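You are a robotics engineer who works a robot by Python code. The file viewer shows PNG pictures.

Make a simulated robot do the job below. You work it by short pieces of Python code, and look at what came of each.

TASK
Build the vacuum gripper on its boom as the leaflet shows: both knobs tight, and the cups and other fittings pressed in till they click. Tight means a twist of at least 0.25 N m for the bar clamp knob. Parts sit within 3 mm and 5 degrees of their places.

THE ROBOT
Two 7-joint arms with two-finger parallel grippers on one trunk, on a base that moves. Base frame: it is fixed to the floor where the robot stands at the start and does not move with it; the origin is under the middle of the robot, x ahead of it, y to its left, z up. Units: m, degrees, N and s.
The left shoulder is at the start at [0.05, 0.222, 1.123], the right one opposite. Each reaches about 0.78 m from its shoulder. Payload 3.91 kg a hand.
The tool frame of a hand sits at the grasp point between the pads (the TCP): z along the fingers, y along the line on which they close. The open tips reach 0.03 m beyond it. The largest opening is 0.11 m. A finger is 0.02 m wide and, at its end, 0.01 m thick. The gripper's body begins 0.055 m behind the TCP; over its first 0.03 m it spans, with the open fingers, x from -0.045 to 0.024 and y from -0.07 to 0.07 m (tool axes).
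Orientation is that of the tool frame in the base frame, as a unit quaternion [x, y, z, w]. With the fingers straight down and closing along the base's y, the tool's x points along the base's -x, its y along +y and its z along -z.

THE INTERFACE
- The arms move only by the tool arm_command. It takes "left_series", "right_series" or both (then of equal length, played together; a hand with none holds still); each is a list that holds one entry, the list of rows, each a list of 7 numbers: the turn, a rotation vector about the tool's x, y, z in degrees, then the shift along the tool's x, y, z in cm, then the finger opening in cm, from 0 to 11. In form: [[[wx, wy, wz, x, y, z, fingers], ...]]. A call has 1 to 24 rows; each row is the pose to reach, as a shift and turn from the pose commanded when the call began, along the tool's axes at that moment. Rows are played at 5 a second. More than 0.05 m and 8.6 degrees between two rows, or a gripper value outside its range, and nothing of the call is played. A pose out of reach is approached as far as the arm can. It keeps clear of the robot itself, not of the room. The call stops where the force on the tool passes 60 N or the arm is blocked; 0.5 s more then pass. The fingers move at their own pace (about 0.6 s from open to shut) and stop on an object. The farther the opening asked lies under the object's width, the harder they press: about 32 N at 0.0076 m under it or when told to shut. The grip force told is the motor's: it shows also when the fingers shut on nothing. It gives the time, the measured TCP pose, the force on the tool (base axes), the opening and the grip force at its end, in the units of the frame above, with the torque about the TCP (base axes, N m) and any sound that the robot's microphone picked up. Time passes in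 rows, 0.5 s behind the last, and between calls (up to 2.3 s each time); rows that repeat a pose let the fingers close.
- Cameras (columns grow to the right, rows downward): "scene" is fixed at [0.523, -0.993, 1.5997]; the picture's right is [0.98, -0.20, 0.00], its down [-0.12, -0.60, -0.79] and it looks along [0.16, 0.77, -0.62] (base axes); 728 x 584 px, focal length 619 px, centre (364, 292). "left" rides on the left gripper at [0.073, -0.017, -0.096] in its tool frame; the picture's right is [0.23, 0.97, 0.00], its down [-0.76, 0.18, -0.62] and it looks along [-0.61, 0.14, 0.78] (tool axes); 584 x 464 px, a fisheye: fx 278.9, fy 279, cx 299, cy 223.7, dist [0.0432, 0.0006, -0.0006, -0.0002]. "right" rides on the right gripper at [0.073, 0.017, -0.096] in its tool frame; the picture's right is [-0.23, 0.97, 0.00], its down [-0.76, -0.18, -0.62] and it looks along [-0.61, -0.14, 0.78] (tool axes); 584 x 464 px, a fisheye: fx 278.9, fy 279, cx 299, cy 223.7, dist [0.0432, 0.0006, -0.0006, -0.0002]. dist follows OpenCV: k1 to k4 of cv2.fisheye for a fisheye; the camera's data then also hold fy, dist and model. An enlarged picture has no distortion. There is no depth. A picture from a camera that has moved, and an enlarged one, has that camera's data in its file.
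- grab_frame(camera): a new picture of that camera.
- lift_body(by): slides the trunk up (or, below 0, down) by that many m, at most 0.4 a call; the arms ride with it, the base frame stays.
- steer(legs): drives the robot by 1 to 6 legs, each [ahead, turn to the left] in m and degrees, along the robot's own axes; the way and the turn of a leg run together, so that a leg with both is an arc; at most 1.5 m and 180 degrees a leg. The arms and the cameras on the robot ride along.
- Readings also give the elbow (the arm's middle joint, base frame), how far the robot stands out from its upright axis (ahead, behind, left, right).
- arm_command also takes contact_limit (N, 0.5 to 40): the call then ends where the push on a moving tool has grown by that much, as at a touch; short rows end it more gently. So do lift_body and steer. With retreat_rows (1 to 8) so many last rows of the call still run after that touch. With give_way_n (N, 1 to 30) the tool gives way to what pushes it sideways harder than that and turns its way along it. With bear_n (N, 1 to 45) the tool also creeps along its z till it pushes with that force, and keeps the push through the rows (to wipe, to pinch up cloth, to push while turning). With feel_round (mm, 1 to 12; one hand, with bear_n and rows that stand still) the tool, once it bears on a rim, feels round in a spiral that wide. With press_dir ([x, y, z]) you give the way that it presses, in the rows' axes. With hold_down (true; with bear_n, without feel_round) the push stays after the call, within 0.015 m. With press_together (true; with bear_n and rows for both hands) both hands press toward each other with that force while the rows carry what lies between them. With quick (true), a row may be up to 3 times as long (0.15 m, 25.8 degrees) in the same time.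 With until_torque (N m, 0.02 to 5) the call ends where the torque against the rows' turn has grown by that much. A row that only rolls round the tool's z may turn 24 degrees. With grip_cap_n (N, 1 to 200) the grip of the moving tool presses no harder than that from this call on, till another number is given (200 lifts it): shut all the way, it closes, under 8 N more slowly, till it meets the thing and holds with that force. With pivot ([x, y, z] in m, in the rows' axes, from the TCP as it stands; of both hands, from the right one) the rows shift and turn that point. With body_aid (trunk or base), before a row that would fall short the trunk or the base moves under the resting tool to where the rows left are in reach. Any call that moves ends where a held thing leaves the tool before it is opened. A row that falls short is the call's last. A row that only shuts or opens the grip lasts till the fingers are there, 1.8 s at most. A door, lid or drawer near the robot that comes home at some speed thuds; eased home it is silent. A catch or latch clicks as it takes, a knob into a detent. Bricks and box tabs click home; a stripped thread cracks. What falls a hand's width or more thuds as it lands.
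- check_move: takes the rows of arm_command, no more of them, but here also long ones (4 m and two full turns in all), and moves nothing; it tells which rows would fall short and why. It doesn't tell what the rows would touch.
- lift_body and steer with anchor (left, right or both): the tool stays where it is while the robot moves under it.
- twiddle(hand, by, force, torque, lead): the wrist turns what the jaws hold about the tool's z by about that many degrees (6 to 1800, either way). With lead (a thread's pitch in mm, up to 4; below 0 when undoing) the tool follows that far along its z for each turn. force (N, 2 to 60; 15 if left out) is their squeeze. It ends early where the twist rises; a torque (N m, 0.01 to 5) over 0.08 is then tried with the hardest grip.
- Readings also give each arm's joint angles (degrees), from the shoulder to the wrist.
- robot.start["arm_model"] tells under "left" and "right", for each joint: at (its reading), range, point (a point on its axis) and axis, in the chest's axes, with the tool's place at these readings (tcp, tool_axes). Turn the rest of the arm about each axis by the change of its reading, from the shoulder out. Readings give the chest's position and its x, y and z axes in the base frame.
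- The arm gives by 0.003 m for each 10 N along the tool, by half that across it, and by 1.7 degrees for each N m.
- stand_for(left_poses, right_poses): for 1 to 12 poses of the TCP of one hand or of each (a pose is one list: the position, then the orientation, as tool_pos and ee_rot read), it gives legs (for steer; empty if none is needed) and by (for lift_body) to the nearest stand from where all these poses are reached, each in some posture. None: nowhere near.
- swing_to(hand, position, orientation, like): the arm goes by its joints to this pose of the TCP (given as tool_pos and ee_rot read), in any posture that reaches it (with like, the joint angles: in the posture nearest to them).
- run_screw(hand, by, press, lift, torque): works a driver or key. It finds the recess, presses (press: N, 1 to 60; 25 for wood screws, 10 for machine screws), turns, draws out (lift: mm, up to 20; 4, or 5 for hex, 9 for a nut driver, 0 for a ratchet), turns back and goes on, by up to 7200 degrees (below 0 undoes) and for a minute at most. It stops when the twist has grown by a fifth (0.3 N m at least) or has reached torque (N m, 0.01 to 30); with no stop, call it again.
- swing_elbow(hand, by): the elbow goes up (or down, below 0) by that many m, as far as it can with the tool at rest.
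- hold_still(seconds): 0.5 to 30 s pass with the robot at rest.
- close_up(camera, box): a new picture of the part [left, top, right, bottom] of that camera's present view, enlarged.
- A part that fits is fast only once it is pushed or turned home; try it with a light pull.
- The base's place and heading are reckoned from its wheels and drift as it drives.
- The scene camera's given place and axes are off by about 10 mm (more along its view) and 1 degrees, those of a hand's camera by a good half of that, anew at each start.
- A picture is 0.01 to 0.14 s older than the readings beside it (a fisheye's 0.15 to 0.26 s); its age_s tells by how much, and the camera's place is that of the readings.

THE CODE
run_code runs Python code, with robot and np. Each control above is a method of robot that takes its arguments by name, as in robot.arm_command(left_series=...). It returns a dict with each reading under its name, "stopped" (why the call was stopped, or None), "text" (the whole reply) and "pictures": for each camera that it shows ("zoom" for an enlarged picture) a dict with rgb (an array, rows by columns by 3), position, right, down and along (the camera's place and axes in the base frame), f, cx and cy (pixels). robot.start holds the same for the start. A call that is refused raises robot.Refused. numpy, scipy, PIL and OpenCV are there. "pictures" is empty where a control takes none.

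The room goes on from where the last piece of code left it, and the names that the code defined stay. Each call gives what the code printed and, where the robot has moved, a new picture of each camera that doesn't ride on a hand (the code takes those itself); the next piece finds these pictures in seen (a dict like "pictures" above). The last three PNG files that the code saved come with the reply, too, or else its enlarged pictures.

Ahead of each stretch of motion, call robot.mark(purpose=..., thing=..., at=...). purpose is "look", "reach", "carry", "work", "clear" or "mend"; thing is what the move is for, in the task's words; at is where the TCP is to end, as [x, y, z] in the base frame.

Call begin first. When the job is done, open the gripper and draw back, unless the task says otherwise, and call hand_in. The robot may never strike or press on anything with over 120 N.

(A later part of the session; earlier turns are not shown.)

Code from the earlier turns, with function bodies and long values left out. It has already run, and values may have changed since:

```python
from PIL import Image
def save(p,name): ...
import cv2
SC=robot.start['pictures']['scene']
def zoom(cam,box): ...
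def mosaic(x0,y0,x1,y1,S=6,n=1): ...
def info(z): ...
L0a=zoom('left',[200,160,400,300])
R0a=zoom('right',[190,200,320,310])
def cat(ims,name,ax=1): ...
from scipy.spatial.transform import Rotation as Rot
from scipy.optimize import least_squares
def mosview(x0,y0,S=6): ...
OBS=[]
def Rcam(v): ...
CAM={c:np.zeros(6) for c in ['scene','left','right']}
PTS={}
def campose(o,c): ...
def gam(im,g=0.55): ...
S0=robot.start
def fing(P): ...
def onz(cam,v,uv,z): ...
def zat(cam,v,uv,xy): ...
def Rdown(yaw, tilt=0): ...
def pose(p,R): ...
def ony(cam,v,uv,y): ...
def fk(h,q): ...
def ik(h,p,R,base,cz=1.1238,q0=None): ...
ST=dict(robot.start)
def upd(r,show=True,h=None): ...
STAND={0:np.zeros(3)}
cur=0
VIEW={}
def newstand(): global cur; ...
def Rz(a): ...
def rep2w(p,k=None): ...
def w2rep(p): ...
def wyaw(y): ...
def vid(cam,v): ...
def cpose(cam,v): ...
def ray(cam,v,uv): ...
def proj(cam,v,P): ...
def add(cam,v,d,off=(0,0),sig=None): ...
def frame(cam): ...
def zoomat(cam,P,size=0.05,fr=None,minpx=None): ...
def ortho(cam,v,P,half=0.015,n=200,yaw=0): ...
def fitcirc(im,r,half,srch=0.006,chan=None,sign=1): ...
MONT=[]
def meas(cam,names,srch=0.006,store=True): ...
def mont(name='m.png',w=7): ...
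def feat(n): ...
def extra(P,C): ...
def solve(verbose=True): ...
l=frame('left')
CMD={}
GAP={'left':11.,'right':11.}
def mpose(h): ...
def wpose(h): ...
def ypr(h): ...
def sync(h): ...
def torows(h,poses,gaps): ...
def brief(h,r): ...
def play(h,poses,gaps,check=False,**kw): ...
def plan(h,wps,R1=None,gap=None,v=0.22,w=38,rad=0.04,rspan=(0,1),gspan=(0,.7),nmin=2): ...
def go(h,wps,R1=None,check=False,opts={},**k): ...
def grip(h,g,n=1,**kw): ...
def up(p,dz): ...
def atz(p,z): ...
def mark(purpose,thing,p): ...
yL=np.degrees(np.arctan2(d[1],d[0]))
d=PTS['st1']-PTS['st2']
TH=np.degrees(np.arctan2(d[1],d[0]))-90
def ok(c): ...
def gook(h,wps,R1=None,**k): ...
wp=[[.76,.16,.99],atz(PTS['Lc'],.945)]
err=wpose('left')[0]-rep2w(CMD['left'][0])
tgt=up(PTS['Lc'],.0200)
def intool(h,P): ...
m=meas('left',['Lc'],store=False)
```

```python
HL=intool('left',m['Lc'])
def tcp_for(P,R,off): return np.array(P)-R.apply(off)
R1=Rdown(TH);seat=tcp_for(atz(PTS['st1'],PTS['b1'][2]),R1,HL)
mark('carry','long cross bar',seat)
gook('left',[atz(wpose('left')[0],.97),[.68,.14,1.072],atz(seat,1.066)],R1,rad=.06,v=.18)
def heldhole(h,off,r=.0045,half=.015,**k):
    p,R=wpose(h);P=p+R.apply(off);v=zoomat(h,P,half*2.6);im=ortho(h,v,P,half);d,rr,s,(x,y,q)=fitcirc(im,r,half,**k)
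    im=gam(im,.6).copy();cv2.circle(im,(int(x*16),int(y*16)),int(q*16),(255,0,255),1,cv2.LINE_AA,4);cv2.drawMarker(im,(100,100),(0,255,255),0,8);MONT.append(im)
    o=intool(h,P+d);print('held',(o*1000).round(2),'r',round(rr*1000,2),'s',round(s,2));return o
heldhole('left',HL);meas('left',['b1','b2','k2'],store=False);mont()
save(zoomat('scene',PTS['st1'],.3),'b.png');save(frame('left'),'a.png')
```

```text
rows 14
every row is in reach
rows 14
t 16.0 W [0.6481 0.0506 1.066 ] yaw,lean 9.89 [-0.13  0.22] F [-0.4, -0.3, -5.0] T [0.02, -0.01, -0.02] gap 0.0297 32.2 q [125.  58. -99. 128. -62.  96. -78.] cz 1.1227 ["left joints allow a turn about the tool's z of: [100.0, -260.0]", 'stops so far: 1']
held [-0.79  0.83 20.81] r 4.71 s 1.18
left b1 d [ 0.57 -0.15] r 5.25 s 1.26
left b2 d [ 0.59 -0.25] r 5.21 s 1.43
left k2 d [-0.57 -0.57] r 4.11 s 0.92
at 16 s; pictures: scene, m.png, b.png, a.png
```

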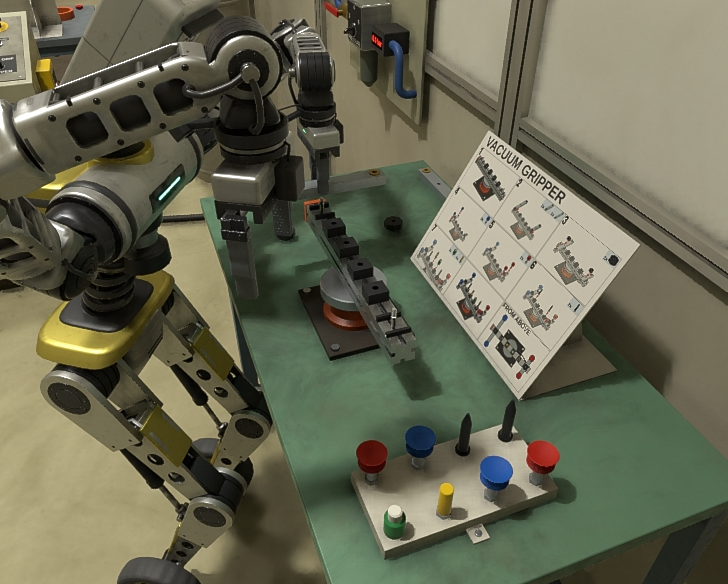

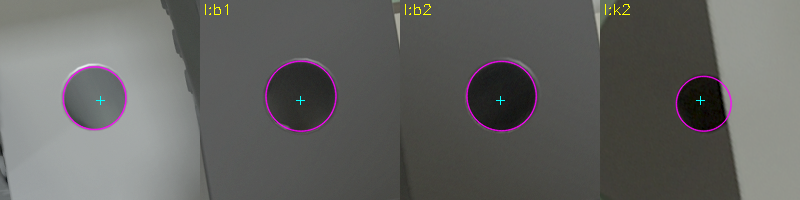

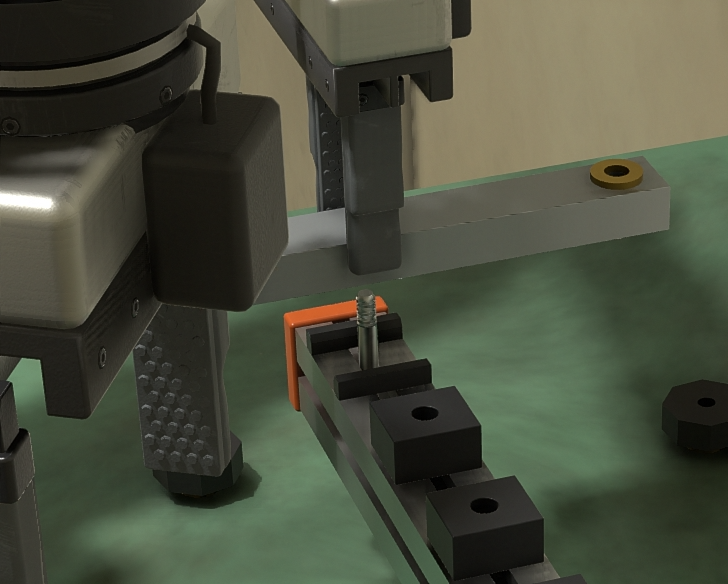

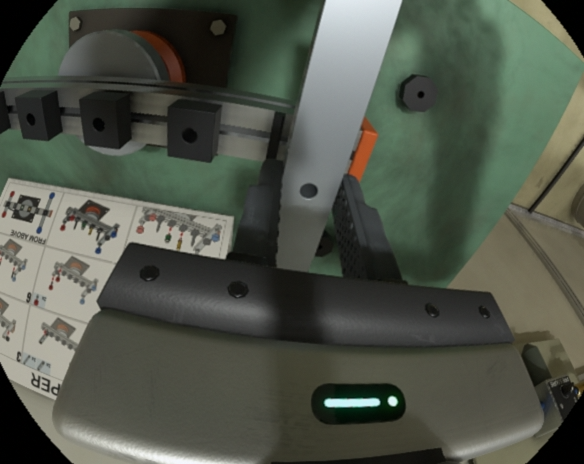

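```python
def mount(h):
    s=1 if h=='left' else -1
    R=Rcam(dict(right=[.2284*s,.9736,0],down=[-.7607,.1785*s,-.624],along=[-.6076,.1425*s,.7814]))
    return np.array([.073,-.0171*s,-.0956]),R
def toolfromcam(h,v):
    t,Rm=mount(h);R=Rcam(v)@Rm.T;return np.array(v['position'])-R@t,Rot.from_matrix(R)
f=frame('left');p,R=toolfromcam('left',f)
print(p,mpose('left')[0],CMD['left'][0],(R*CMD['left'][1].inv()).as_rotvec(degrees=True),(mpose('left')[1]*CMD['left'][1].inv()).as_rotvec(degrees=True))
for h,v in [('left',L0a),('right',R0a)]:
    p,R=toolfromcam(h,v);print(p,S0[h+'_tool_pos'],R.as_quat())
for k,v in VIEW.items(): print(k,v[:3]*1000,np.degrees(v[3:]))
print(robot.grab_frame(camera='left')['text'])
```

```text
[0.6505 0.0511 1.0669] [0.6497 0.0513 1.066 ] [0.6508 0.0502 1.066 ] [0.255  0.1343 0.196 ] [0.2187 0.1336 0.3753]
[0.4133 0.1181 1.1893] [0.4126, 0.119, 1.1896] [ 0.0002  1.     -0.0005 -0.    ]
[ 0.3852 -0.288   1.2425] [0.3852, -0.2877, 1.2426] [0.0002 1.     0.0002 0.0001]
('left', np.float64(0.5379), np.float64(0.0994), np.float64(1.2858)) [0.1519 0.2279 0.4663] [-0.0709  0.0509 -0.002 ]
('right', np.float64(0.512), np.float64(-0.2712), np.float64(1.3369)) [-0.3483  0.15   -1.3183] [-0.0275 -0.0246 -0.0736]
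('left', np.float64(0.6401), np.float64(-0.0559), np.float64(1.285)) [ 0.06   -0.0676  0.1058] [ 0.0323 -0.0049  0.0328]
('right', np.float64(0.4715), np.float64(-0.3873), np.float64(1.337)) [ 0.0448  0.2804 -0.1039] [-0.0569  0.008   0.0667]
('left', np.float64(0.6944), np.float64(0.3282), np.float64(1.0411)) [ 0.0654 -0.1661 -0.0496] [ 0.0168  0.0069 -0.0043]
taken
at 16 s; pictures: none, as the robot has not moved
```

```python
TW={}
def toolw(h,fr=None):
    fr=fr or frame(h);p,R=cpose(h,fr);t,Rm=mount(h);tc,Rc=campose(dict(pos=t,R=Rm),CAM[h]);Rt=R@Rc.T
    TW[h]=(p-Rt@tc,Rot.from_matrix(Rt));return TW[h]
T0={h:toolfromcam(h,v) for h,v in [('left',L0a),('right',R0a)]}
def fing(P):
    out=[]
    for h in ['left','right']:
        p,R=T0[h];R=R.as_matrix()
        for sx in '+-':
            for sy in '+-':
                q=R.T@(P['f'+h[0]+sx+sy]-p);out.append(q*np.array([1 if sx=='+' else -1,1 if sy=='+' else -1,1]))
    return np.array(out)
for o in OBS:
    if o['cam']!='scene' and o['view'] is None and o['name'][0]!='f':
        o['view']=(o['cam'],0);VIEW.setdefault(o['view'],np.zeros(6))
    if o['cam']=='scene' and o['name'][0]=='f': o['sig']=0.001
def intool(h,P): p,R=TW[h];return R.inv().apply(np.array(P)-p)
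def heldhole(h,off,r=.0045,half=.015,cam=None,**k):
    cam=cam or h
    p,R=toolw(h);P=p+R.apply(off);v=zoomat(cam,P,half*2.6);im=ortho(cam,v,P,half);d,rr,s,(x,y,q)=fitcirc(im,r,half,**k)
    im=gam(im,.6).copy();cv2.circle(im,(int(x*16),int(y*16)),int(q*16),(255,0,255),1,cv2.LINE_AA,4);cv2.drawMarker(im,(100,100),(0,255,255),0,8);MONT.append(im)
    o=intool(h,P+d);print('held',cam,(o*1000).round(2),'r',round(rr*1000,2),'s',round(s,2));return o
meas('left',['b1','b2','b3','k1']);solve(['st1','b1'])
HL2=heldhole('left',HL);print(TW['left'][0],np.linalg.norm((PTS['Lf']-PTS['Ln'])[:2])/2)
heldhole('left',HL2+[-.112,0,-.0033],r=.0052,cam='scene');mont()
p,R=TW['left'];print('hole bottom - stud',(p+R.apply(HL2+[0,0,.02])-PTS['st1'])*1000)
```

```text
left b1 d [ 0.57 -0.15] r 5.25 s 1.26
left b2 d [ 0.59 -0.25] r 5.21 s 1.44
left b3 d [ 0.6 -0.3] r 5.05 s 1.26
left k1 d [ 0.09 -0.81] r 4.23 s 1.94
scene [ 2.5 -0.3 -8.4] [ 0.05 -0.03 -0.11]
left [-6.   1.7 -5.1] [-0.32  0.31  0.54]
right [-1.3 -6.5 -8.5] [-0.77  0.57  0.36]
cost 37.6 stands [array([-0.79,  0.4 , -0.11]), array([-1.78,  1.04, -0.25])]
b1 [ 0.6627 -0.025   1.0003] [0.6 0.7 1.2] [0.1 0.1 0.  0.1 0.1]
st1 [0.6504 0.049  1.0143] [0.7 0.7 1.3] [0.2 0.8]
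held left [ 0.17 -0.05 20.81] r 4.65 s 1.12
[0.6486 0.0506 1.0669] 0.11221231201533216
held scene [-111.68   -1.2    17.51] r 5.16 s 1.21
hole bottom - stud [-2.1024  1.7206 11.7392]
at 16 s; pictures: m.png
```

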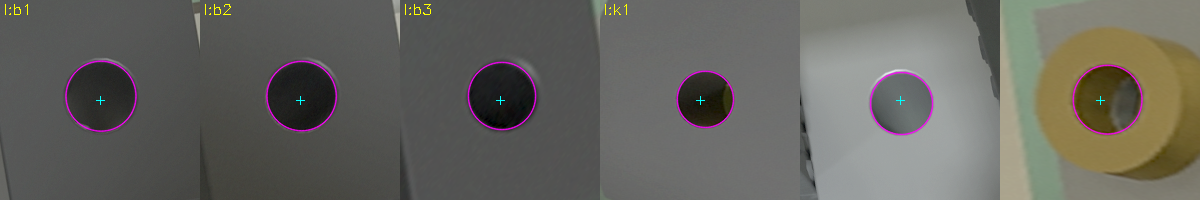

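```python
def rel(h,ds,dR=None,gaps=None,**kw):
    p0,R0=CMD[h];R1=R0 if dR is None else Rot.from_rotvec(dR,degrees=True)*R0
    return play(h,[(p0+Rz(-STAND[cur][2])@np.array(d,float)/1000,R1) for d in ds],gaps or [GAP[h]]*len(ds),**kw)
dx,dy=2.25,-1.65
r=rel('left',[(dx,dy,-z) for z in [4,8,10.5,12.5,14.5,17,21,26,31,35,39,43,46,48]],dR=[-.1,0,-.15],contact_limit=8)
save(zoomat('scene',PTS['st1'],.3),'b.png');save(frame('left'),'a.png')
```

```text
t 18.4 W [0.6505 0.0494 1.0412] yaw,lean 9.27 [-0.01  0.11] F [-0.8, 0.4, -2.8] T [0.0, 0.02, 0.03] gap 0.0297 32.3 q [ 122.   59. -100.  130.  -66.   93.  -77.] cz 1.1226 ["left joints allow a turn about the tool's z of: [100.0, -260.0]", 'stops so far: 1', "stopped in row 10 (left hand): the force on the tool changed by as much as was asked; the commanded pose now lies on the row's line, as far along as the tool got"]
at 18 s; pictures: scene, b.png, a.png
```

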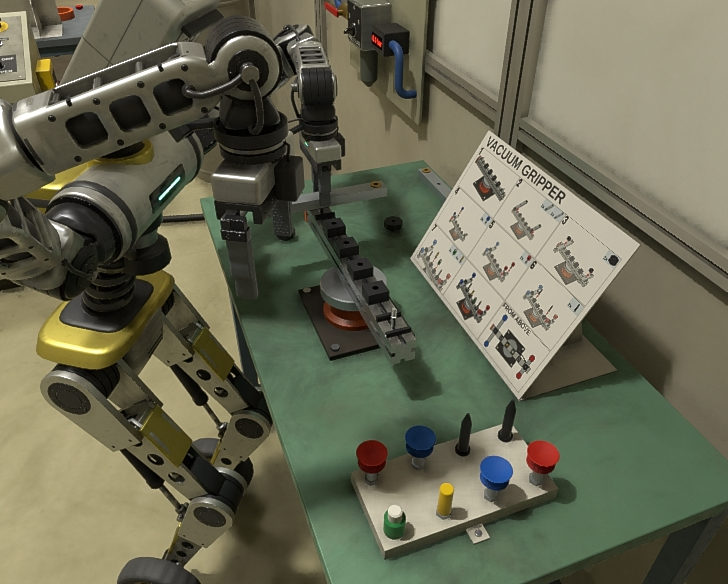

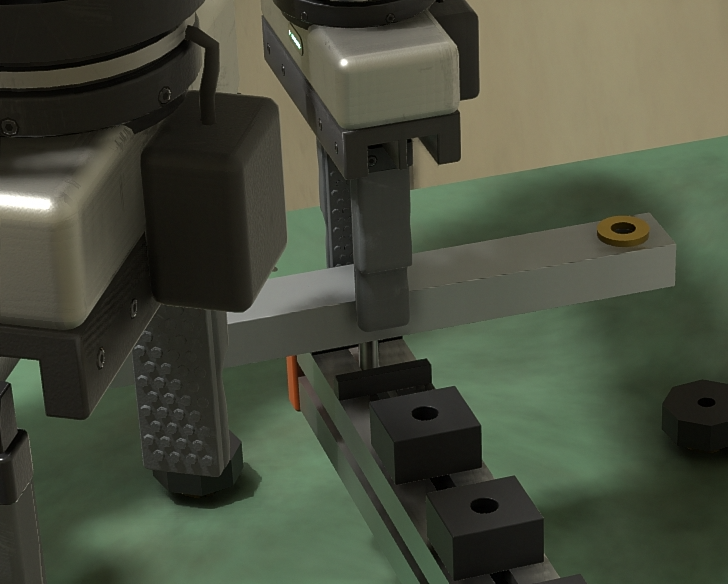

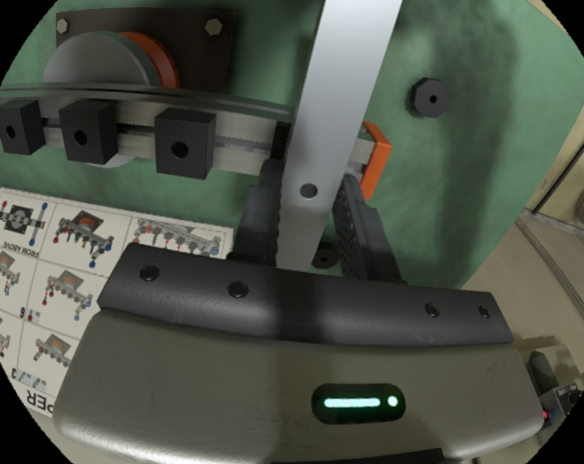

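```python
meas('left',['b1','b2','k1']);solve(['st1','b1'])
HL2=heldhole('left',HL);print(TW['left'][0],(TW['left'][1]*Rdown(TH).inv()).as_rotvec(degrees=True))
heldhole('left',HL2+[-.112,0,-.0033],r=.0052,cam='scene');mont()
p,R=TW['left'];print('hole bottom - stud',(p+R.apply(HL2+[0,0,.02])-PTS['st1'])*1000)
save(zoomat('left',p+R.apply(HL2),.04),'a.png')
```

```text
left b1 d [0.6  0.15] r 5.35 s 1.33
left b2 d [ 0.82 -0.2 ] r 5.25 s 1.44
left k1 d [0.02 0.7 ] r 4.25 s 1.89
scene [ 2.5 -0.3 -8.4] [ 0.06 -0.03 -0.11]
left [-6.   1.6 -5.1] [-0.33  0.3   0.54]
right [-1.3 -6.5 -8.6] [-0.77  0.58  0.37]
cost 39.1 stands [array([-0.81,  0.35, -0.1 ]), array([-1.86,  0.95, -0.25])]
b1 [ 0.6626 -0.025   1.0005] [0.6 0.7 1.2] [0.1 0.1 0.  0.2 0.1 0. ]
st1 [0.6504 0.049  1.0145] [0.7 0.7 1.3] [0.2 0.8]
held left [ 0.24 -0.09 20.81] r 4.69 s 1.01
[0.6506 0.0487 1.0424] [ 0.2179  0.1535 -0.2399]
held scene [-111.62   -2.13   17.5 ] r 5.16 s 1.22
hole bottom - stud [ -0.0771  -0.2924 -12.9024]
at 18 s; pictures: m.png, a.png
```

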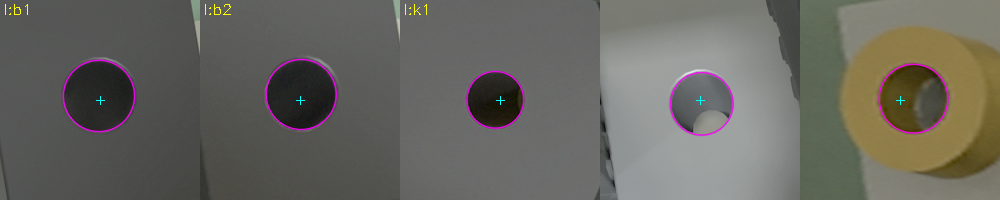

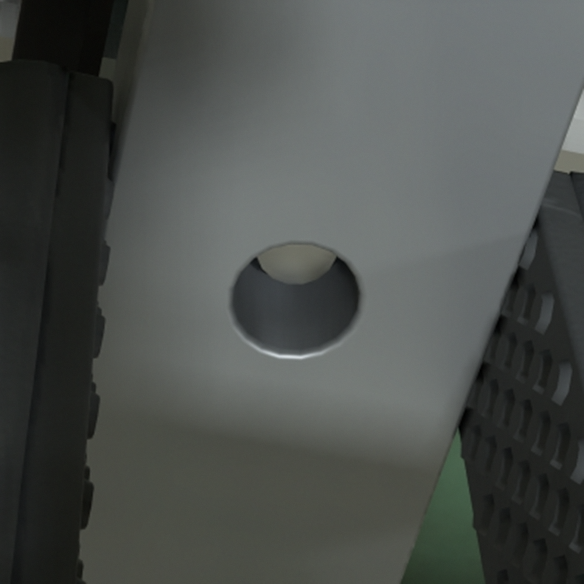

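```python
r=rel('left',[(0,0,0)]*3,bear_n=10,feel_round=1.5)
save(zoomat('scene',PTS['st1'],.3),'b.png');save(frame('left'),'a.png')
```

```text
t 28.6 W [0.6495 0.0474 1.0218] yaw,lean 9.15 [0.19 0.47] F [-0.2, -0.2, -4.0] T [0.04, 0.02, 0.02] gap 0.0297 32.1 q [117.  59. -99. 132. -70.  92. -76.] cz 1.1225 ["left joints allow a turn about the tool's z of: [100.0, -260.0]", 'the left tool went since the first touch: [-0.0003, -0.0004, -0.02]', 'stops so far: 1', 'stopped in row 3 (left hand): it sank and bears again, or is held from two sides; the commanded pose is now the measured one']
at 29 s; pictures: scene, b.png, a.png
```

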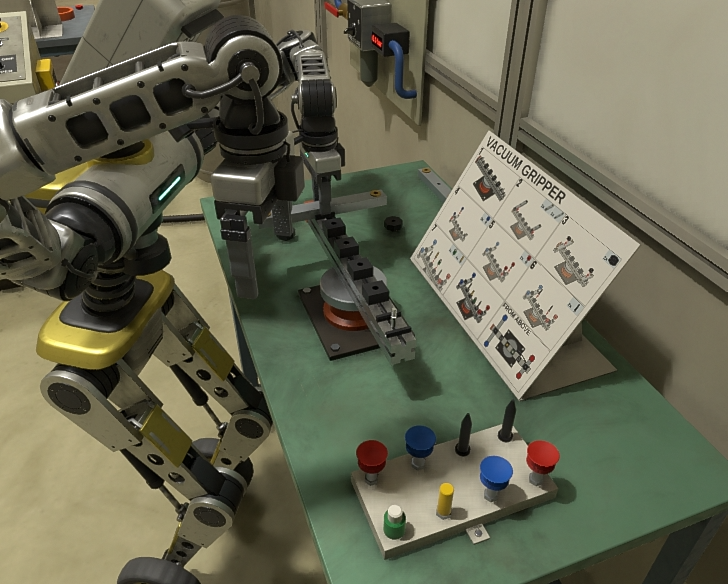

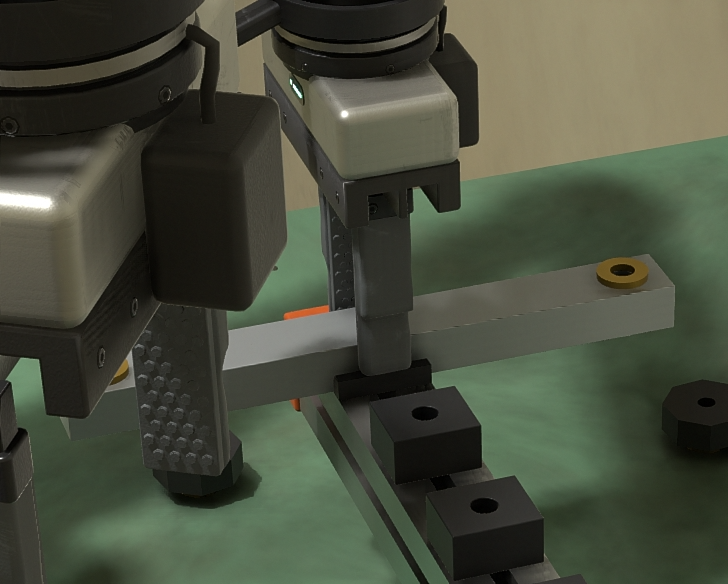

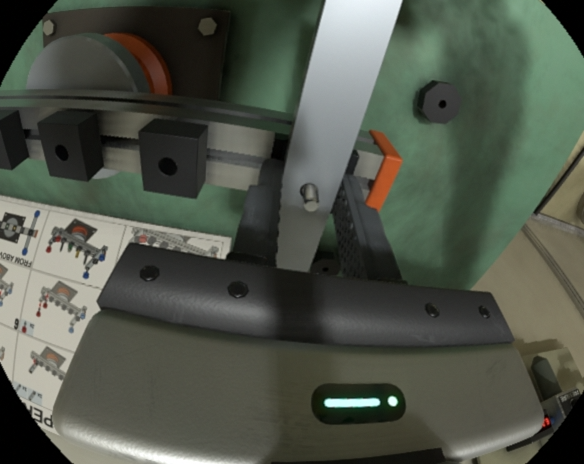

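```python
def fishray(pos,R,uv):
    x=(uv[0]-299)/278.9;y=(uv[1]-223.7)/279;td=np.hypot(x,y);th=td
    for _ in range(20): th=td/(1+.0432*th**2+.0006*th**4-.0006*th**6-.0002*th**8)
    return np.array(pos),R@np.array([np.sin(th)*x/td,np.sin(th)*y/td,np.cos(th)])
def tri(rays):
    A=sum(np.eye(3)-np.outer(d,d) for p,d in rays);b=sum((np.eye(3)-np.outer(d,d))@p for p,d in rays);return np.linalg.solve(A,b)
U=np.array([np.cos(np.radians(TH)),np.sin(np.radians(TH)),0]);Vv=np.array([-U[1],U[0],0])
for a,b in [((520,333),(377,43)),((470,297),(414,94))]:
    X=tri([fishray([.5379,.0994,1.2858],Rcam(L0a),a),ray('scene',SC,b)]);print(X,X@U,X@Vv)
print(PTS['Sc']@U,PTS['Sc']@Vv)
meas('left',['b1','b2','k1']);MONT.clear();solve(['st1','b1']);print(toolw('left')[0])
d=PTS['Sl']-PTS['Sr'];yS=np.degrees(np.arctan2(d[1],d[0]));print(yS)
wp=[atz(wpose('left')[0],1.075),[.92,.27,.98],atz(PTS['Sc'],.94)]
c=go('left',wp,Rdown(yS),gap=5.0,rad=[.025,.06],rspan=(.11,.92),check=True)
```

```text
[0.8917 0.6745 1.092 ] 0.9909772936883398 0.5177174140783791
[0.9862 0.667  0.9377] 1.0828996291278372 0.49468185402426385
1.0101937993115668 0.1387976822101169
left b1 d [-0.2   0.23] r 5.27 s 1.33
left b2 d [-0.26  0.55] r 5.16 s 1.35
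left k1 d [ 0.31 -0.19] r 4.23 s 2.31
scene [ 2.5 -0.3 -8.4] [ 0.06 -0.03 -0.11]
left [-6.   1.7 -5.2] [-0.33  0.31  0.54]
right [-1.3 -6.5 -8.6] [-0.77  0.58  0.37]
cost 39.9 stands [array([-0.79,  0.37, -0.1 ]), array([-1.86,  0.94, -0.25])]
b1 [ 0.6626 -0.025   1.0004] [0.6 0.7 1.2] [0.1 0.1 0.  0.1 0.1 0.  0. ]
st1 [0.6504 0.049  1.0144] [0.6 0.7 1.3] [0.2 0.8]
[0.6505 0.0482 1.0222]
99.35141070971717
rows 18
every row is in reach
at 29 s; pictures: scene, 247_zoom.png, 248_zoom.png, 249_zoom.png
```

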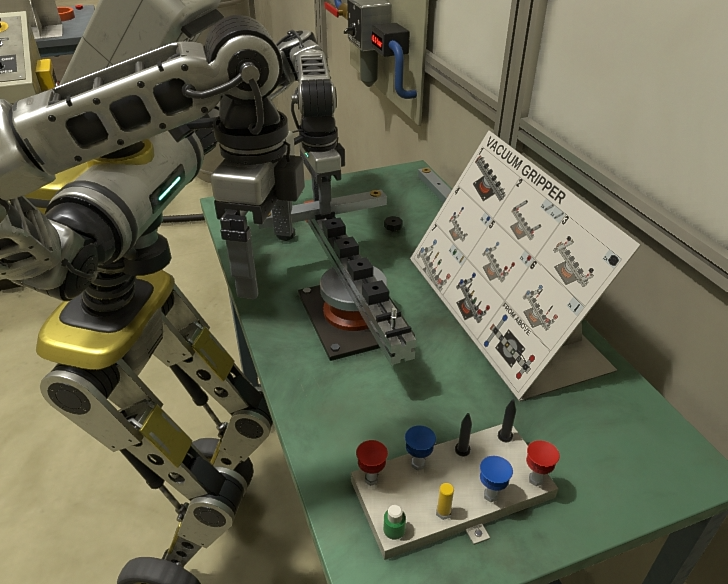

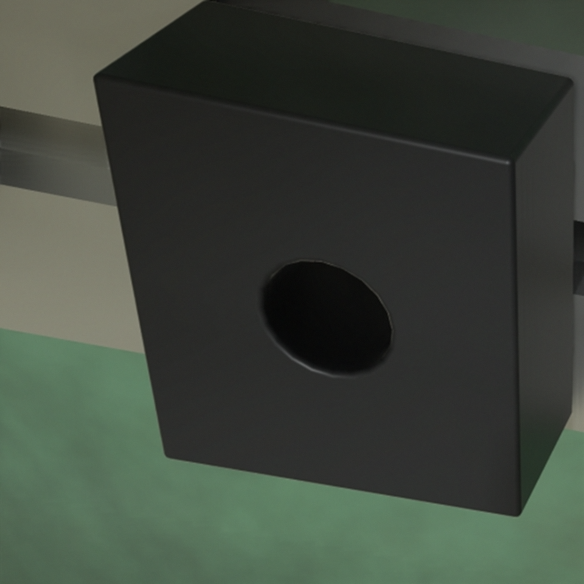

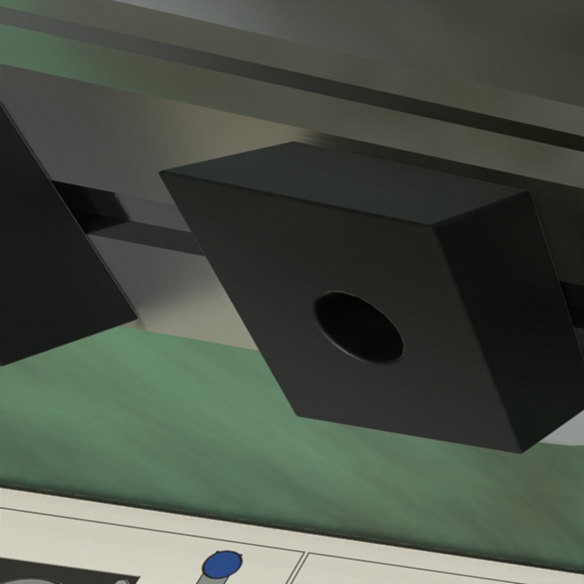

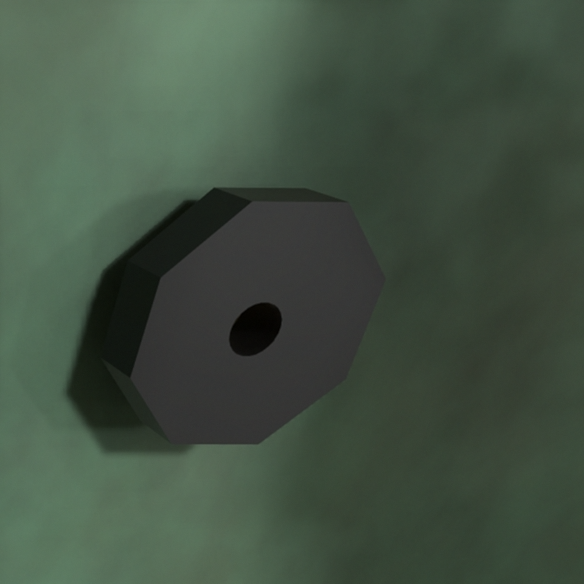

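```python
W1=zoom('scene',[385,10,545,138]);save(W1,'a.png')
W2=zoom('left',[470,290,584,420]);W2['stand']=cur;save(dict(rgb=gam(W2['rgb'],.7)),'b.png')
Image.fromarray(cv2.resize(l['rgb'][160:360,424:584],None,fx=4,fy=4,interpolation=cv2.INTER_CUBIC)).save('c.png')
```

```text
at 29 s; pictures: a.png, b.png, c.png
```

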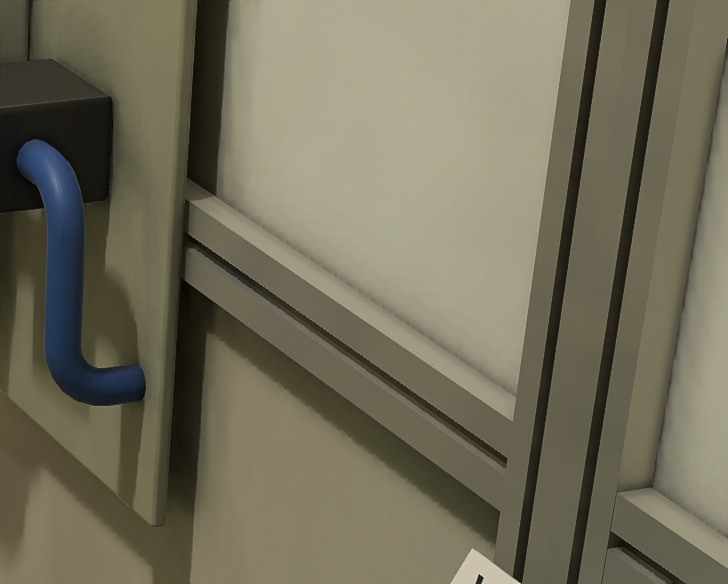

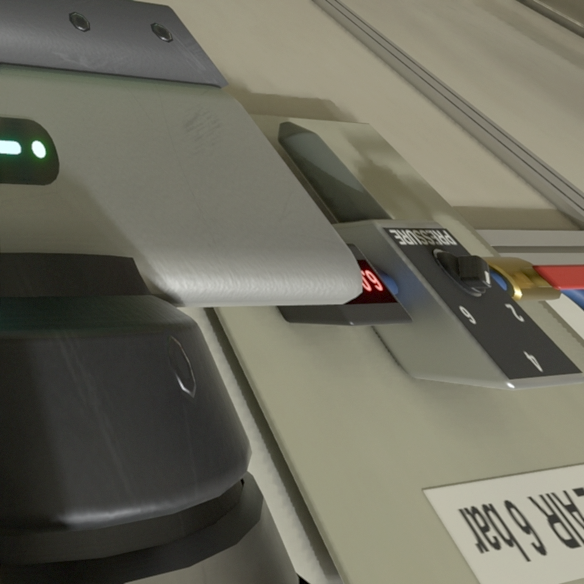

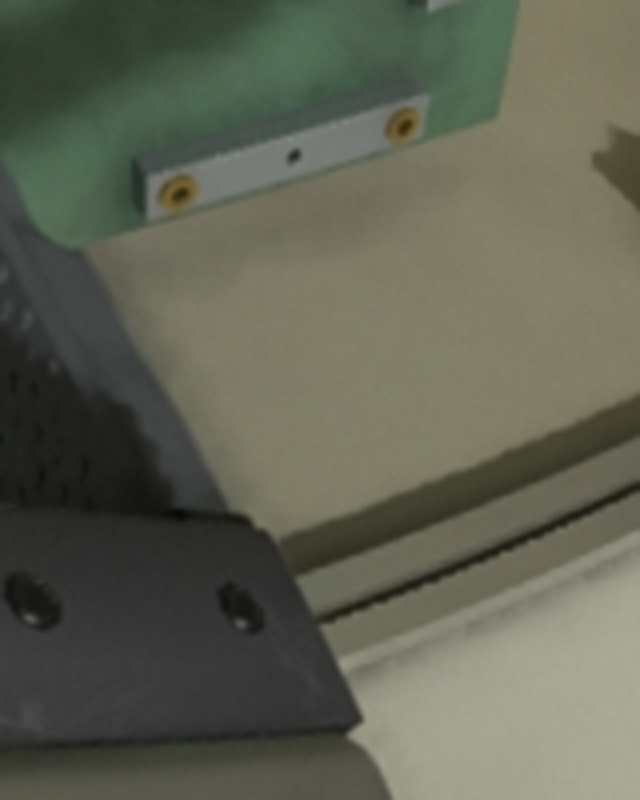

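```python
pl,Rl=cpose('left',l)
rays=[ray('scene',W1,(200,246)),ray('scene',W1,(500,458)),ray('left',W2,(560,251)),fishray(pl,Rl,(424+340/4-.4,160+615/4-.4)),fishray(pl,Rl,(424+620/4-.4,160+494/4-.4))]
A=[];b=[]
for p,d in rays:
    n=np.array([-d[2],d@U]);n/=np.linalg.norm(n);A.append(n);b.append(n@[p@U,p[2]])
x=np.linalg.lstsq(np.array(A),np.array(b),rcond=None)[0];print(x,np.array(A)@x-b)
for uv in [(515,420),(530,450),(610,500),(160,525)]:
    p,d=ray('scene',W1,uv);X=p+d*(x[0]-p@U)/(d@U);print(X,X@Vv)
X=tri([ray('left',W2,(366,122)),ray('scene',SC,(363,85))]);print(X@U)
```

```text
[1.079 1.091] [-0.0006 -0.     -0.0004  0.      0.0009]
[1.0587 0.2108 1.1125] 0.03282519188079894
[1.0614 0.1952 1.1038] 0.016958521290725444
[1.0727 0.1275 1.1059] -0.05164587002212005
[0.9979 0.5739 0.9157] 0.4009529778449898
1.008345065117657
at 29 s; pictures: none, as the robot has not moved
```

```python
t,Rm=mount('left');tc,Rc=campose(dict(pos=t,R=Rm),CAM['left'])
ys=[]
for uv in [(130,243),(497,291),(88,325),(55,410),(525,350),(547,400)]:
    p,d=fishray(tc,Rc,uv);X=p+d*(.022-p[0])/d[0];print(X);ys.append(abs(X[1]))
assert max(ys)<.072
mark('clear','long cross bar',atz(wpose('left')[0],1.075))
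grip('left',4.8)
mark('reach','short cross bar',up(PTS['Sc'],.021))
wp=[atz(wpose('left')[0],1.075),[.89,.27,.945],atz(PTS['Sc']-U*.004,.928)]
gook('left',wp,Rdown(yS),rad=[.025,.06],rspan=(.11,.88))
meas('left',['Sc'],store=False);mont()
save(zoomat('scene',up(PTS['Sc'],.1),.45),'b.png');save(frame('left'),'a.png')
```

```text
[ 0.022  -0.0548 -0.0546]
[ 0.022   0.0594 -0.0534]
[ 0.022  -0.0544 -0.0788]
[ 0.022  -0.054  -0.0969]
[ 0.022   0.0585 -0.0769]
[ 0.022   0.0588 -0.0938]
t 29.2 W [0.6497 0.0473 1.0219] yaw,lean 9.16 [0.19 0.47] F [0.2, -0.1, 0.8] T [-0.02, -0.03, -0.01] gap 0.0478 0.0 q [117.  59. -99. 132. -70.  92. -76.] cz 1.1227 ["left joints allow a turn about the tool's z of: [100.0, -260.0]", 'stops so far: 1']
rows 19
every row is in reach
rows 19
t 33.5 W [0.9692 0.3057 0.9285] yaw,lean 99.25 [0.16 0.01] F [-0.1, 0.2, 0.2] T [0.04, 0.02, 0.0] gap 0.0478 0.1 q [  97.   55. -108.   38.  -77.   85.  -76.] cz 1.1227 ["left joints allow a turn about the tool's z of: [90.0, -250.0]", 'stops so far: 1']
left Sc d [-1.71 -0.12] r 4.68 s 1.36
at 33 s; pictures: scene, m.png, b.png, a.png
```

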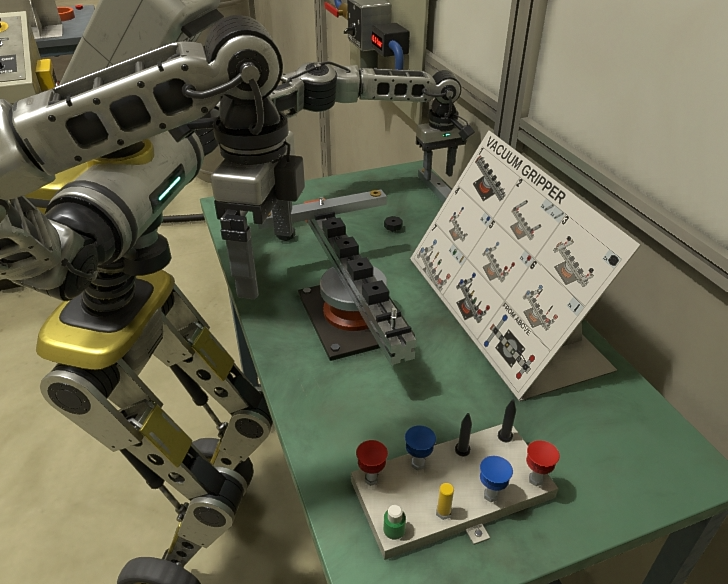

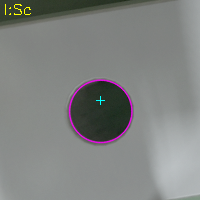

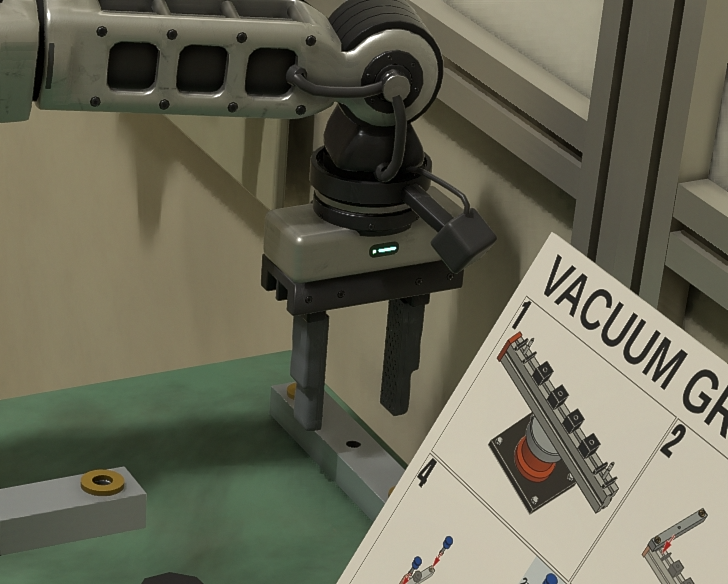

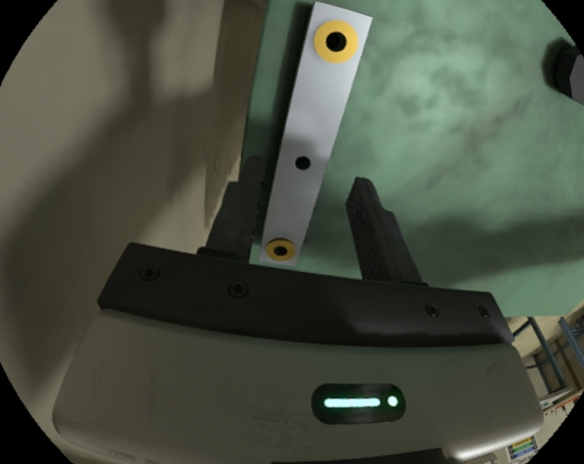

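```python
meas('left',['Sc','Sl','Sr']);solve(['Sc','Sl','Sr','st2'])
p,R=toolw('left');d=(up(PTS['Sc'],.021)-p)*1000;print(d,(R*Rdown(yS).inv()).as_rotvec(degrees=True))
assert np.linalg.norm(d[:2])<7
rel('left',[(d[0]*.7,d[1]*.7,d[2]*.35),(d[0],d[1],d[2]*.8),d])
grip('left',0,2)
toolw('left');HS=heldhole('left',[0,0,intool('left',PTS['Sc'])[2]]);heldhole('left',HS+[.072,0,-.0033],r=.0052);mont()
```

```text
left Sc d [-1.71 -0.12] r 4.68 s 1.36
left Sl d [-1.73  0.07] r 5.29 s 1.39
left Sr d [-1.59 -0.24] r 5.29 s 1.43
scene [ 2.6 -0.1 -7.4] [ 0.09 -0.06 -0.1 ]
left [-6.   1.8 -5.7] [-0.3   0.3   0.54]
right [-1.4 -6.4 -9. ] [-0.76  0.59  0.36]
cost 41.1 stands [array([-0.84,  0.39, -0.11]), array([-1.92,  0.97, -0.25])]
Sc [0.9721 0.3034 0.8791] [0.9 0.9 1.2] [0.5 0.1 0.1 0.1 0. ]
Sl [0.9605 0.3745 0.8823] [0.9 0.9 1.2] [0.5 0.1 0.1 0.1 0. ]
Sr [0.9839 0.2324 0.8823] [0.8 0.9 1.2] [0.1 0.1 0. ]
st2 [ 0.7088 -0.3061  1.0149] [0.7 0.7 1.2] [0.3 2.2 0.2]
[  3.0382  -0.6875 -29.1764] [-0.1246 -0.179  -0.1855]
t 34.5 W [0.9729 0.3037 0.8977] yaw,lean 99.41 [ 0.25 -0.06] F [-1.0, -0.7, -0.9] T [0.0, 0.02, -0.01] gap 0.0478 0.1 q [  92.   53. -107.   34.  -76.   82.  -78.] cz 1.1227 ["left joints allow a turn about the tool's z of: [90.0, -250.0]", 'stops so far: 1']
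t 35.3 W [0.9731 0.3035 0.8978] yaw,lean 99.41 [ 0.25 -0.06] F [-0.5, -0.3, -1.0] T [-0.03, -0.03, 0.02] gap 0.0296 31.9 q [  92.   53. -107.   34.  -76.   82.  -78.] cz 1.1227 ["left joints allow a turn about the tool's z of: [90.0, -250.0]", 'stops so far: 1']
held left [-1.41  0.36 21.82] r 4.76 s 1.21
held left [71.72  0.09 18.53] r 5.35 s 1.42
at 35 s; pictures: scene, m.png
```

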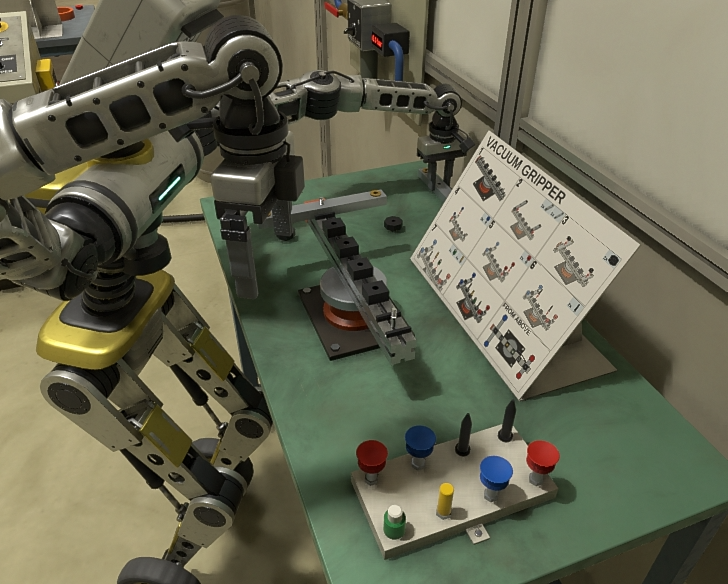

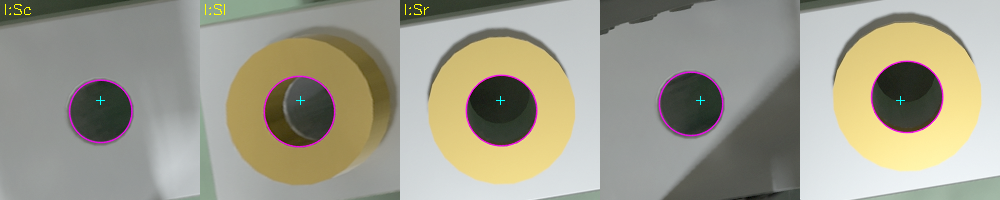

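```python
import inspect
def scaleoff(h,o,k):
    t,Rm=mount(h);tc,_=campose(dict(pos=t,R=Rm),CAM[h]);return tc+(np.array(o)-tc)*k
HS=scaleoff('left',HS,72.05/73.13);print(HS*1000)
R1=Rdown(TH);seat=tcp_for(atz(PTS['st2'],PTS['b1'][2]),R1,HS)
mark('carry','short cross bar',seat)
gook('left',[atz(wpose('left')[0]-U*.002,.935),[.81,.2,1.08],[.71,-.08,1.08],atz(seat,1.064)],R1,rad=[.02,.06,.08],v=.2,rspan=(.12,.9))
a=heldhole('left',HS);b=heldhole('left',HS+[.072,0,-.0033],r=.0052);print(np.linalg.norm((a-b)[:2]))
meas('left',['b4','b3','b2','r1','bl1'],store=False);mont()
save(zoomat('scene',PTS['st2'],.3),'b.png');save(frame('left'),'a.png')
```

```text
[-0.3026  0.0123 20.0065]
rows 24
every row is in reach
rows 24
t 40.5 W [ 0.7091 -0.3036  1.0629] yaw,lean 9.74 [-0.12  0.1 ] F [0.3, -0.2, -3.1] T [-0.01, 0.03, 0.01] gap 0.0296 31.8 q [108. -17. -95.  35. -71.  98. -95.] cz 1.1211 ["left joints allow a turn about the tool's z of: [70.0, -270.0]", 'stops so far: 1']
held left [-0.29 -0.02 20.01] r 4.7 s 1.19
held left [71.77 -0.22 16.71] r 5.32 s 0.83
0.0720581790847234
left b4 d [ 0.23 -3.1 ] r 5.28 s 1.23
left b3 d [ 0.3  -3.28] r 5.21 s 1.34
left b2 d [ 0.24 -3.44] r 5.11 s 1.27
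left r1 d [ 1.38 -2.55] r 20.13 s 0.34
left bl1 d [ 0.33 -2.8 ] r 20.79 s 1.04
at 40 s; pictures: scene, m.png, b.png, a.png
```

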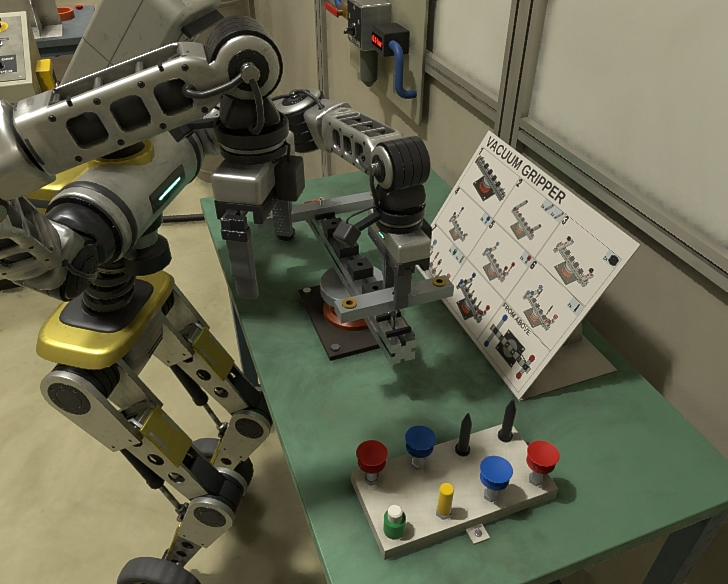

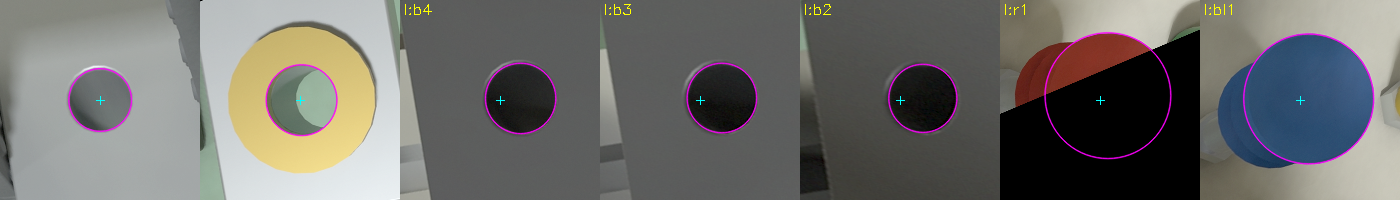

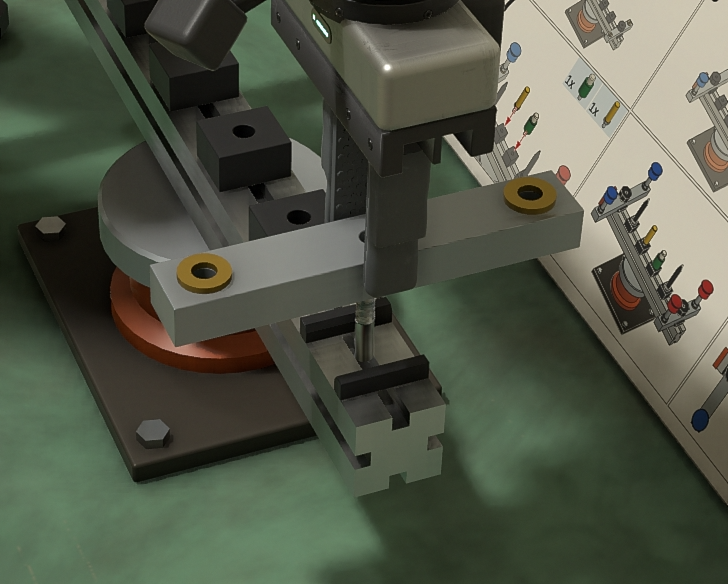

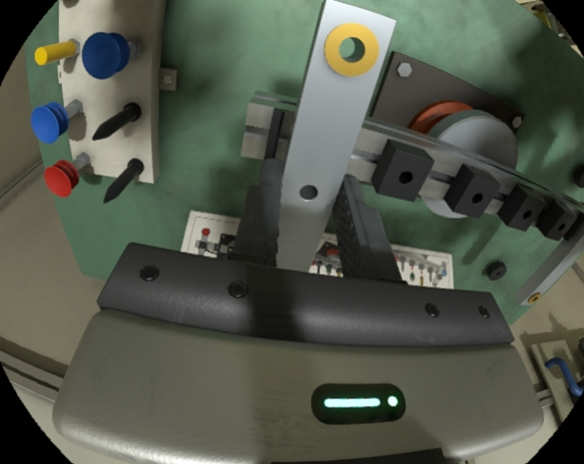

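```python
def locate(h,names,srch=.006,store=False,quiet=True):
    fr=frame(h);obs=[];i=vid(h,fr);VIEW.setdefault(i,np.zeros(6))
    for n in names:
        F=feat(n);P=PTS[n];v=zoomat(h,P,F['half']*2.6,fr);im=ortho(h,v,P,F['half'])
        d,rr,s,(x,y,q)=fitcirc(im,srch=srch,**F);uv=proj(h,v,P+d)
        good=s>.6 and abs(rr/F['r']-1)<.11
        im=gam(im,.6).copy();cv2.circle(im,(int(x*16),int(y*16)),int(abs(q)*16),(255,0,255) if good else (255,0,0),1,cv2.LINE_AA,4);cv2.drawMarker(im,(100,100),(0,255,255),0,8)
        cv2.putText(im,h[0]+':'+n+('' if good else ' X'),(3,14),0,.5,(255,255,0),1);MONT.append(im)
        if good: obs.append((n,v,uv))
    def res(x,mm=False):
        VIEW[i]=x;out=[]
        for n,v,uv in obs:
            p,d=ray(h,v,uv);q=PTS[n]-p;L=np.linalg.norm(q);e=q-d*L
            out.append(np.linalg.norm(e)*1000 if mm else e/np.hypot(.0001,.0005*L))
        return np.array(out) if mm else np.r_[np.ravel(out),x/[.0015,.0015,.0015,.002,.002,.002]]
    s=least_squares(res,np.zeros(6),x_scale=.001,loss='soft_l1',f_scale=2);e=res(s.x,True);p,R=toolw(h,fr)
    print('locate',[o[0] for o in obs],e.round(2),'view',(Rcam(fr)@s.x[:3]*1000).round(1),np.degrees(s.x[3:]).round(2),'tool',p);return p,R
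p,R=locate('left',['b4','b3','b2','b1','bl1','bl2','r2','k2'])
print('hole bottom - stud',(p+R.apply(HS+[0,0,.02])-PTS['st2'])*1000,(R*Rdown(TH).inv()).as_rotvec(degrees=True))
a=heldhole('left',HS+[.072,0,-.0033],r=.0052,cam='scene');b=heldhole('left',HS+[-.072,0,-.0033],r=.0052,cam='scene');mont()
z=zoomat('scene',up(PTS['st2'],-.015),.05,minpx=25);im=z['rgb'].copy()
for s in(-1,0,1):
    q=proj('scene',z,[up(PTS['st2']+s*.004*Rcam(z)[:,0],dz) for dz in(0,-.034)]).round().astype(int);cv2.line(im,tuple(map(int,q[0])),tuple(map(int,q[1])),(255,0,255),1)
Image.fromarray(im).save('a.png')
```

```text
locate ['b4', 'b3', 'b2', 'b1', 'bl1', 'bl2', 'k2'] [0.05 0.06 0.09 0.01 0.06 0.04 0.19] view [-0.2  3.1  0.3] [ 0.06 -0.    0.  ] tool [ 0.7107 -0.3022  1.0627]
hole bottom - stud [2.0032 4.1008 7.8508] [0.1801 0.159  0.1862]
held scene [72.5  -1.97 16.7 ] r 5.27 s 1.26
held scene [-71.43  -1.56  16.7 ] r 5.26 s 1.24
at 40 s; pictures: m.png, a.png
```

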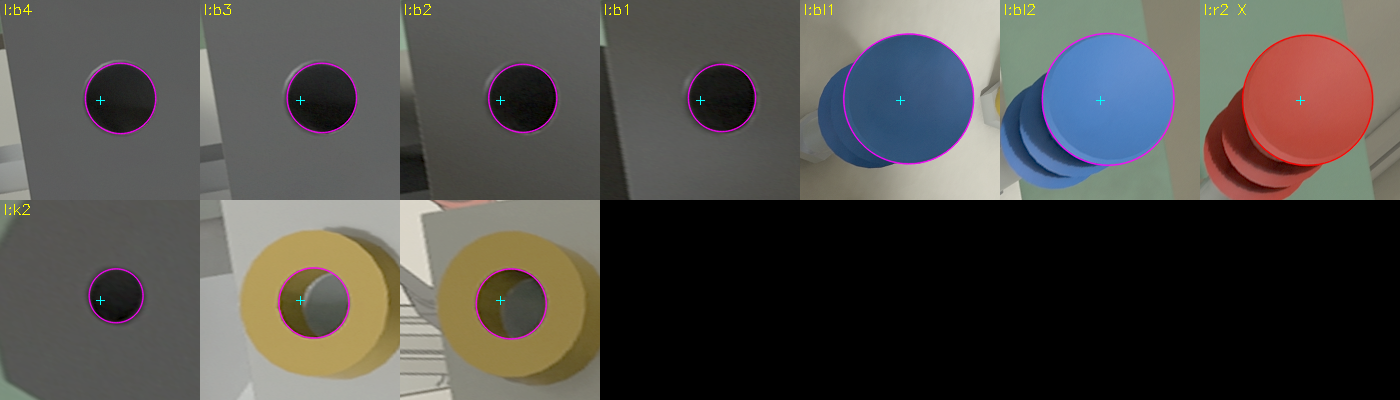

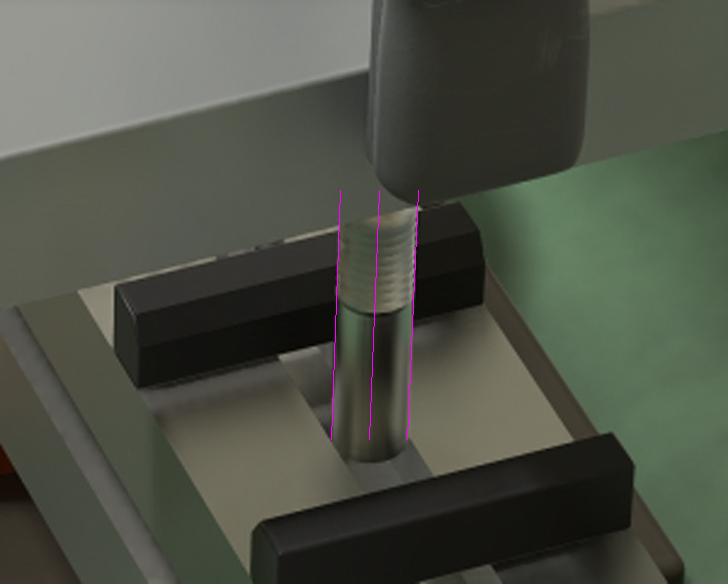

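```python
dx,dy=-1.95,-4.0
r=rel('left',[(dx,dy,-z) for z in [2,4.5,6.5,8.5,10.5,13,17,20,23,27,32,36,39,42,44]],dR=[-.1,-.1,-.15],contact_limit=8)
p,R=locate('left',['b4','b3','b2','bl1','bl2']);print('hole bottom - stud',(p+R.apply(HS+[0,0,.02])-PTS['st2'])*1000,(R*Rdown(TH).inv()).as_rotvec(degrees=True));MONT.clear()
save(zoomat('scene',PTS['st2'],.3),'b.png');save(frame('left'),'a.png')
```

```text
t 42.5 W [ 0.7081 -0.3084  1.0548] yaw,lean 9.27 [ 0.12 -0.11] F [-0.4, 0.9, -2.3] T [0.03, 0.02, 0.02] gap 0.0296 31.7 q [107. -18. -96.  34. -72.  97. -95.] cz 1.121 ["left joints allow a turn about the tool's z of: [70.0, -270.0]", 'stops so far: 1', "stopped in row 8 (left hand): the force on the tool changed by as much as was asked; the commanded pose now lies on the row's line, as far along as the tool got"]
locate ['b4', 'b3', 'b2', 'bl1', 'bl2'] [0.07 0.01 0.04 0.09 0.07] view [0.7 0.2 0.1] [-0.03 -0.01  0.07] tool [ 0.7094 -0.3091  1.0544]
hole bottom - stud [ 0.9592 -2.9474 -0.5028] [-0.0417 -0.0929 -0.2178]
at 43 s; pictures: scene, b.png, a.png
```

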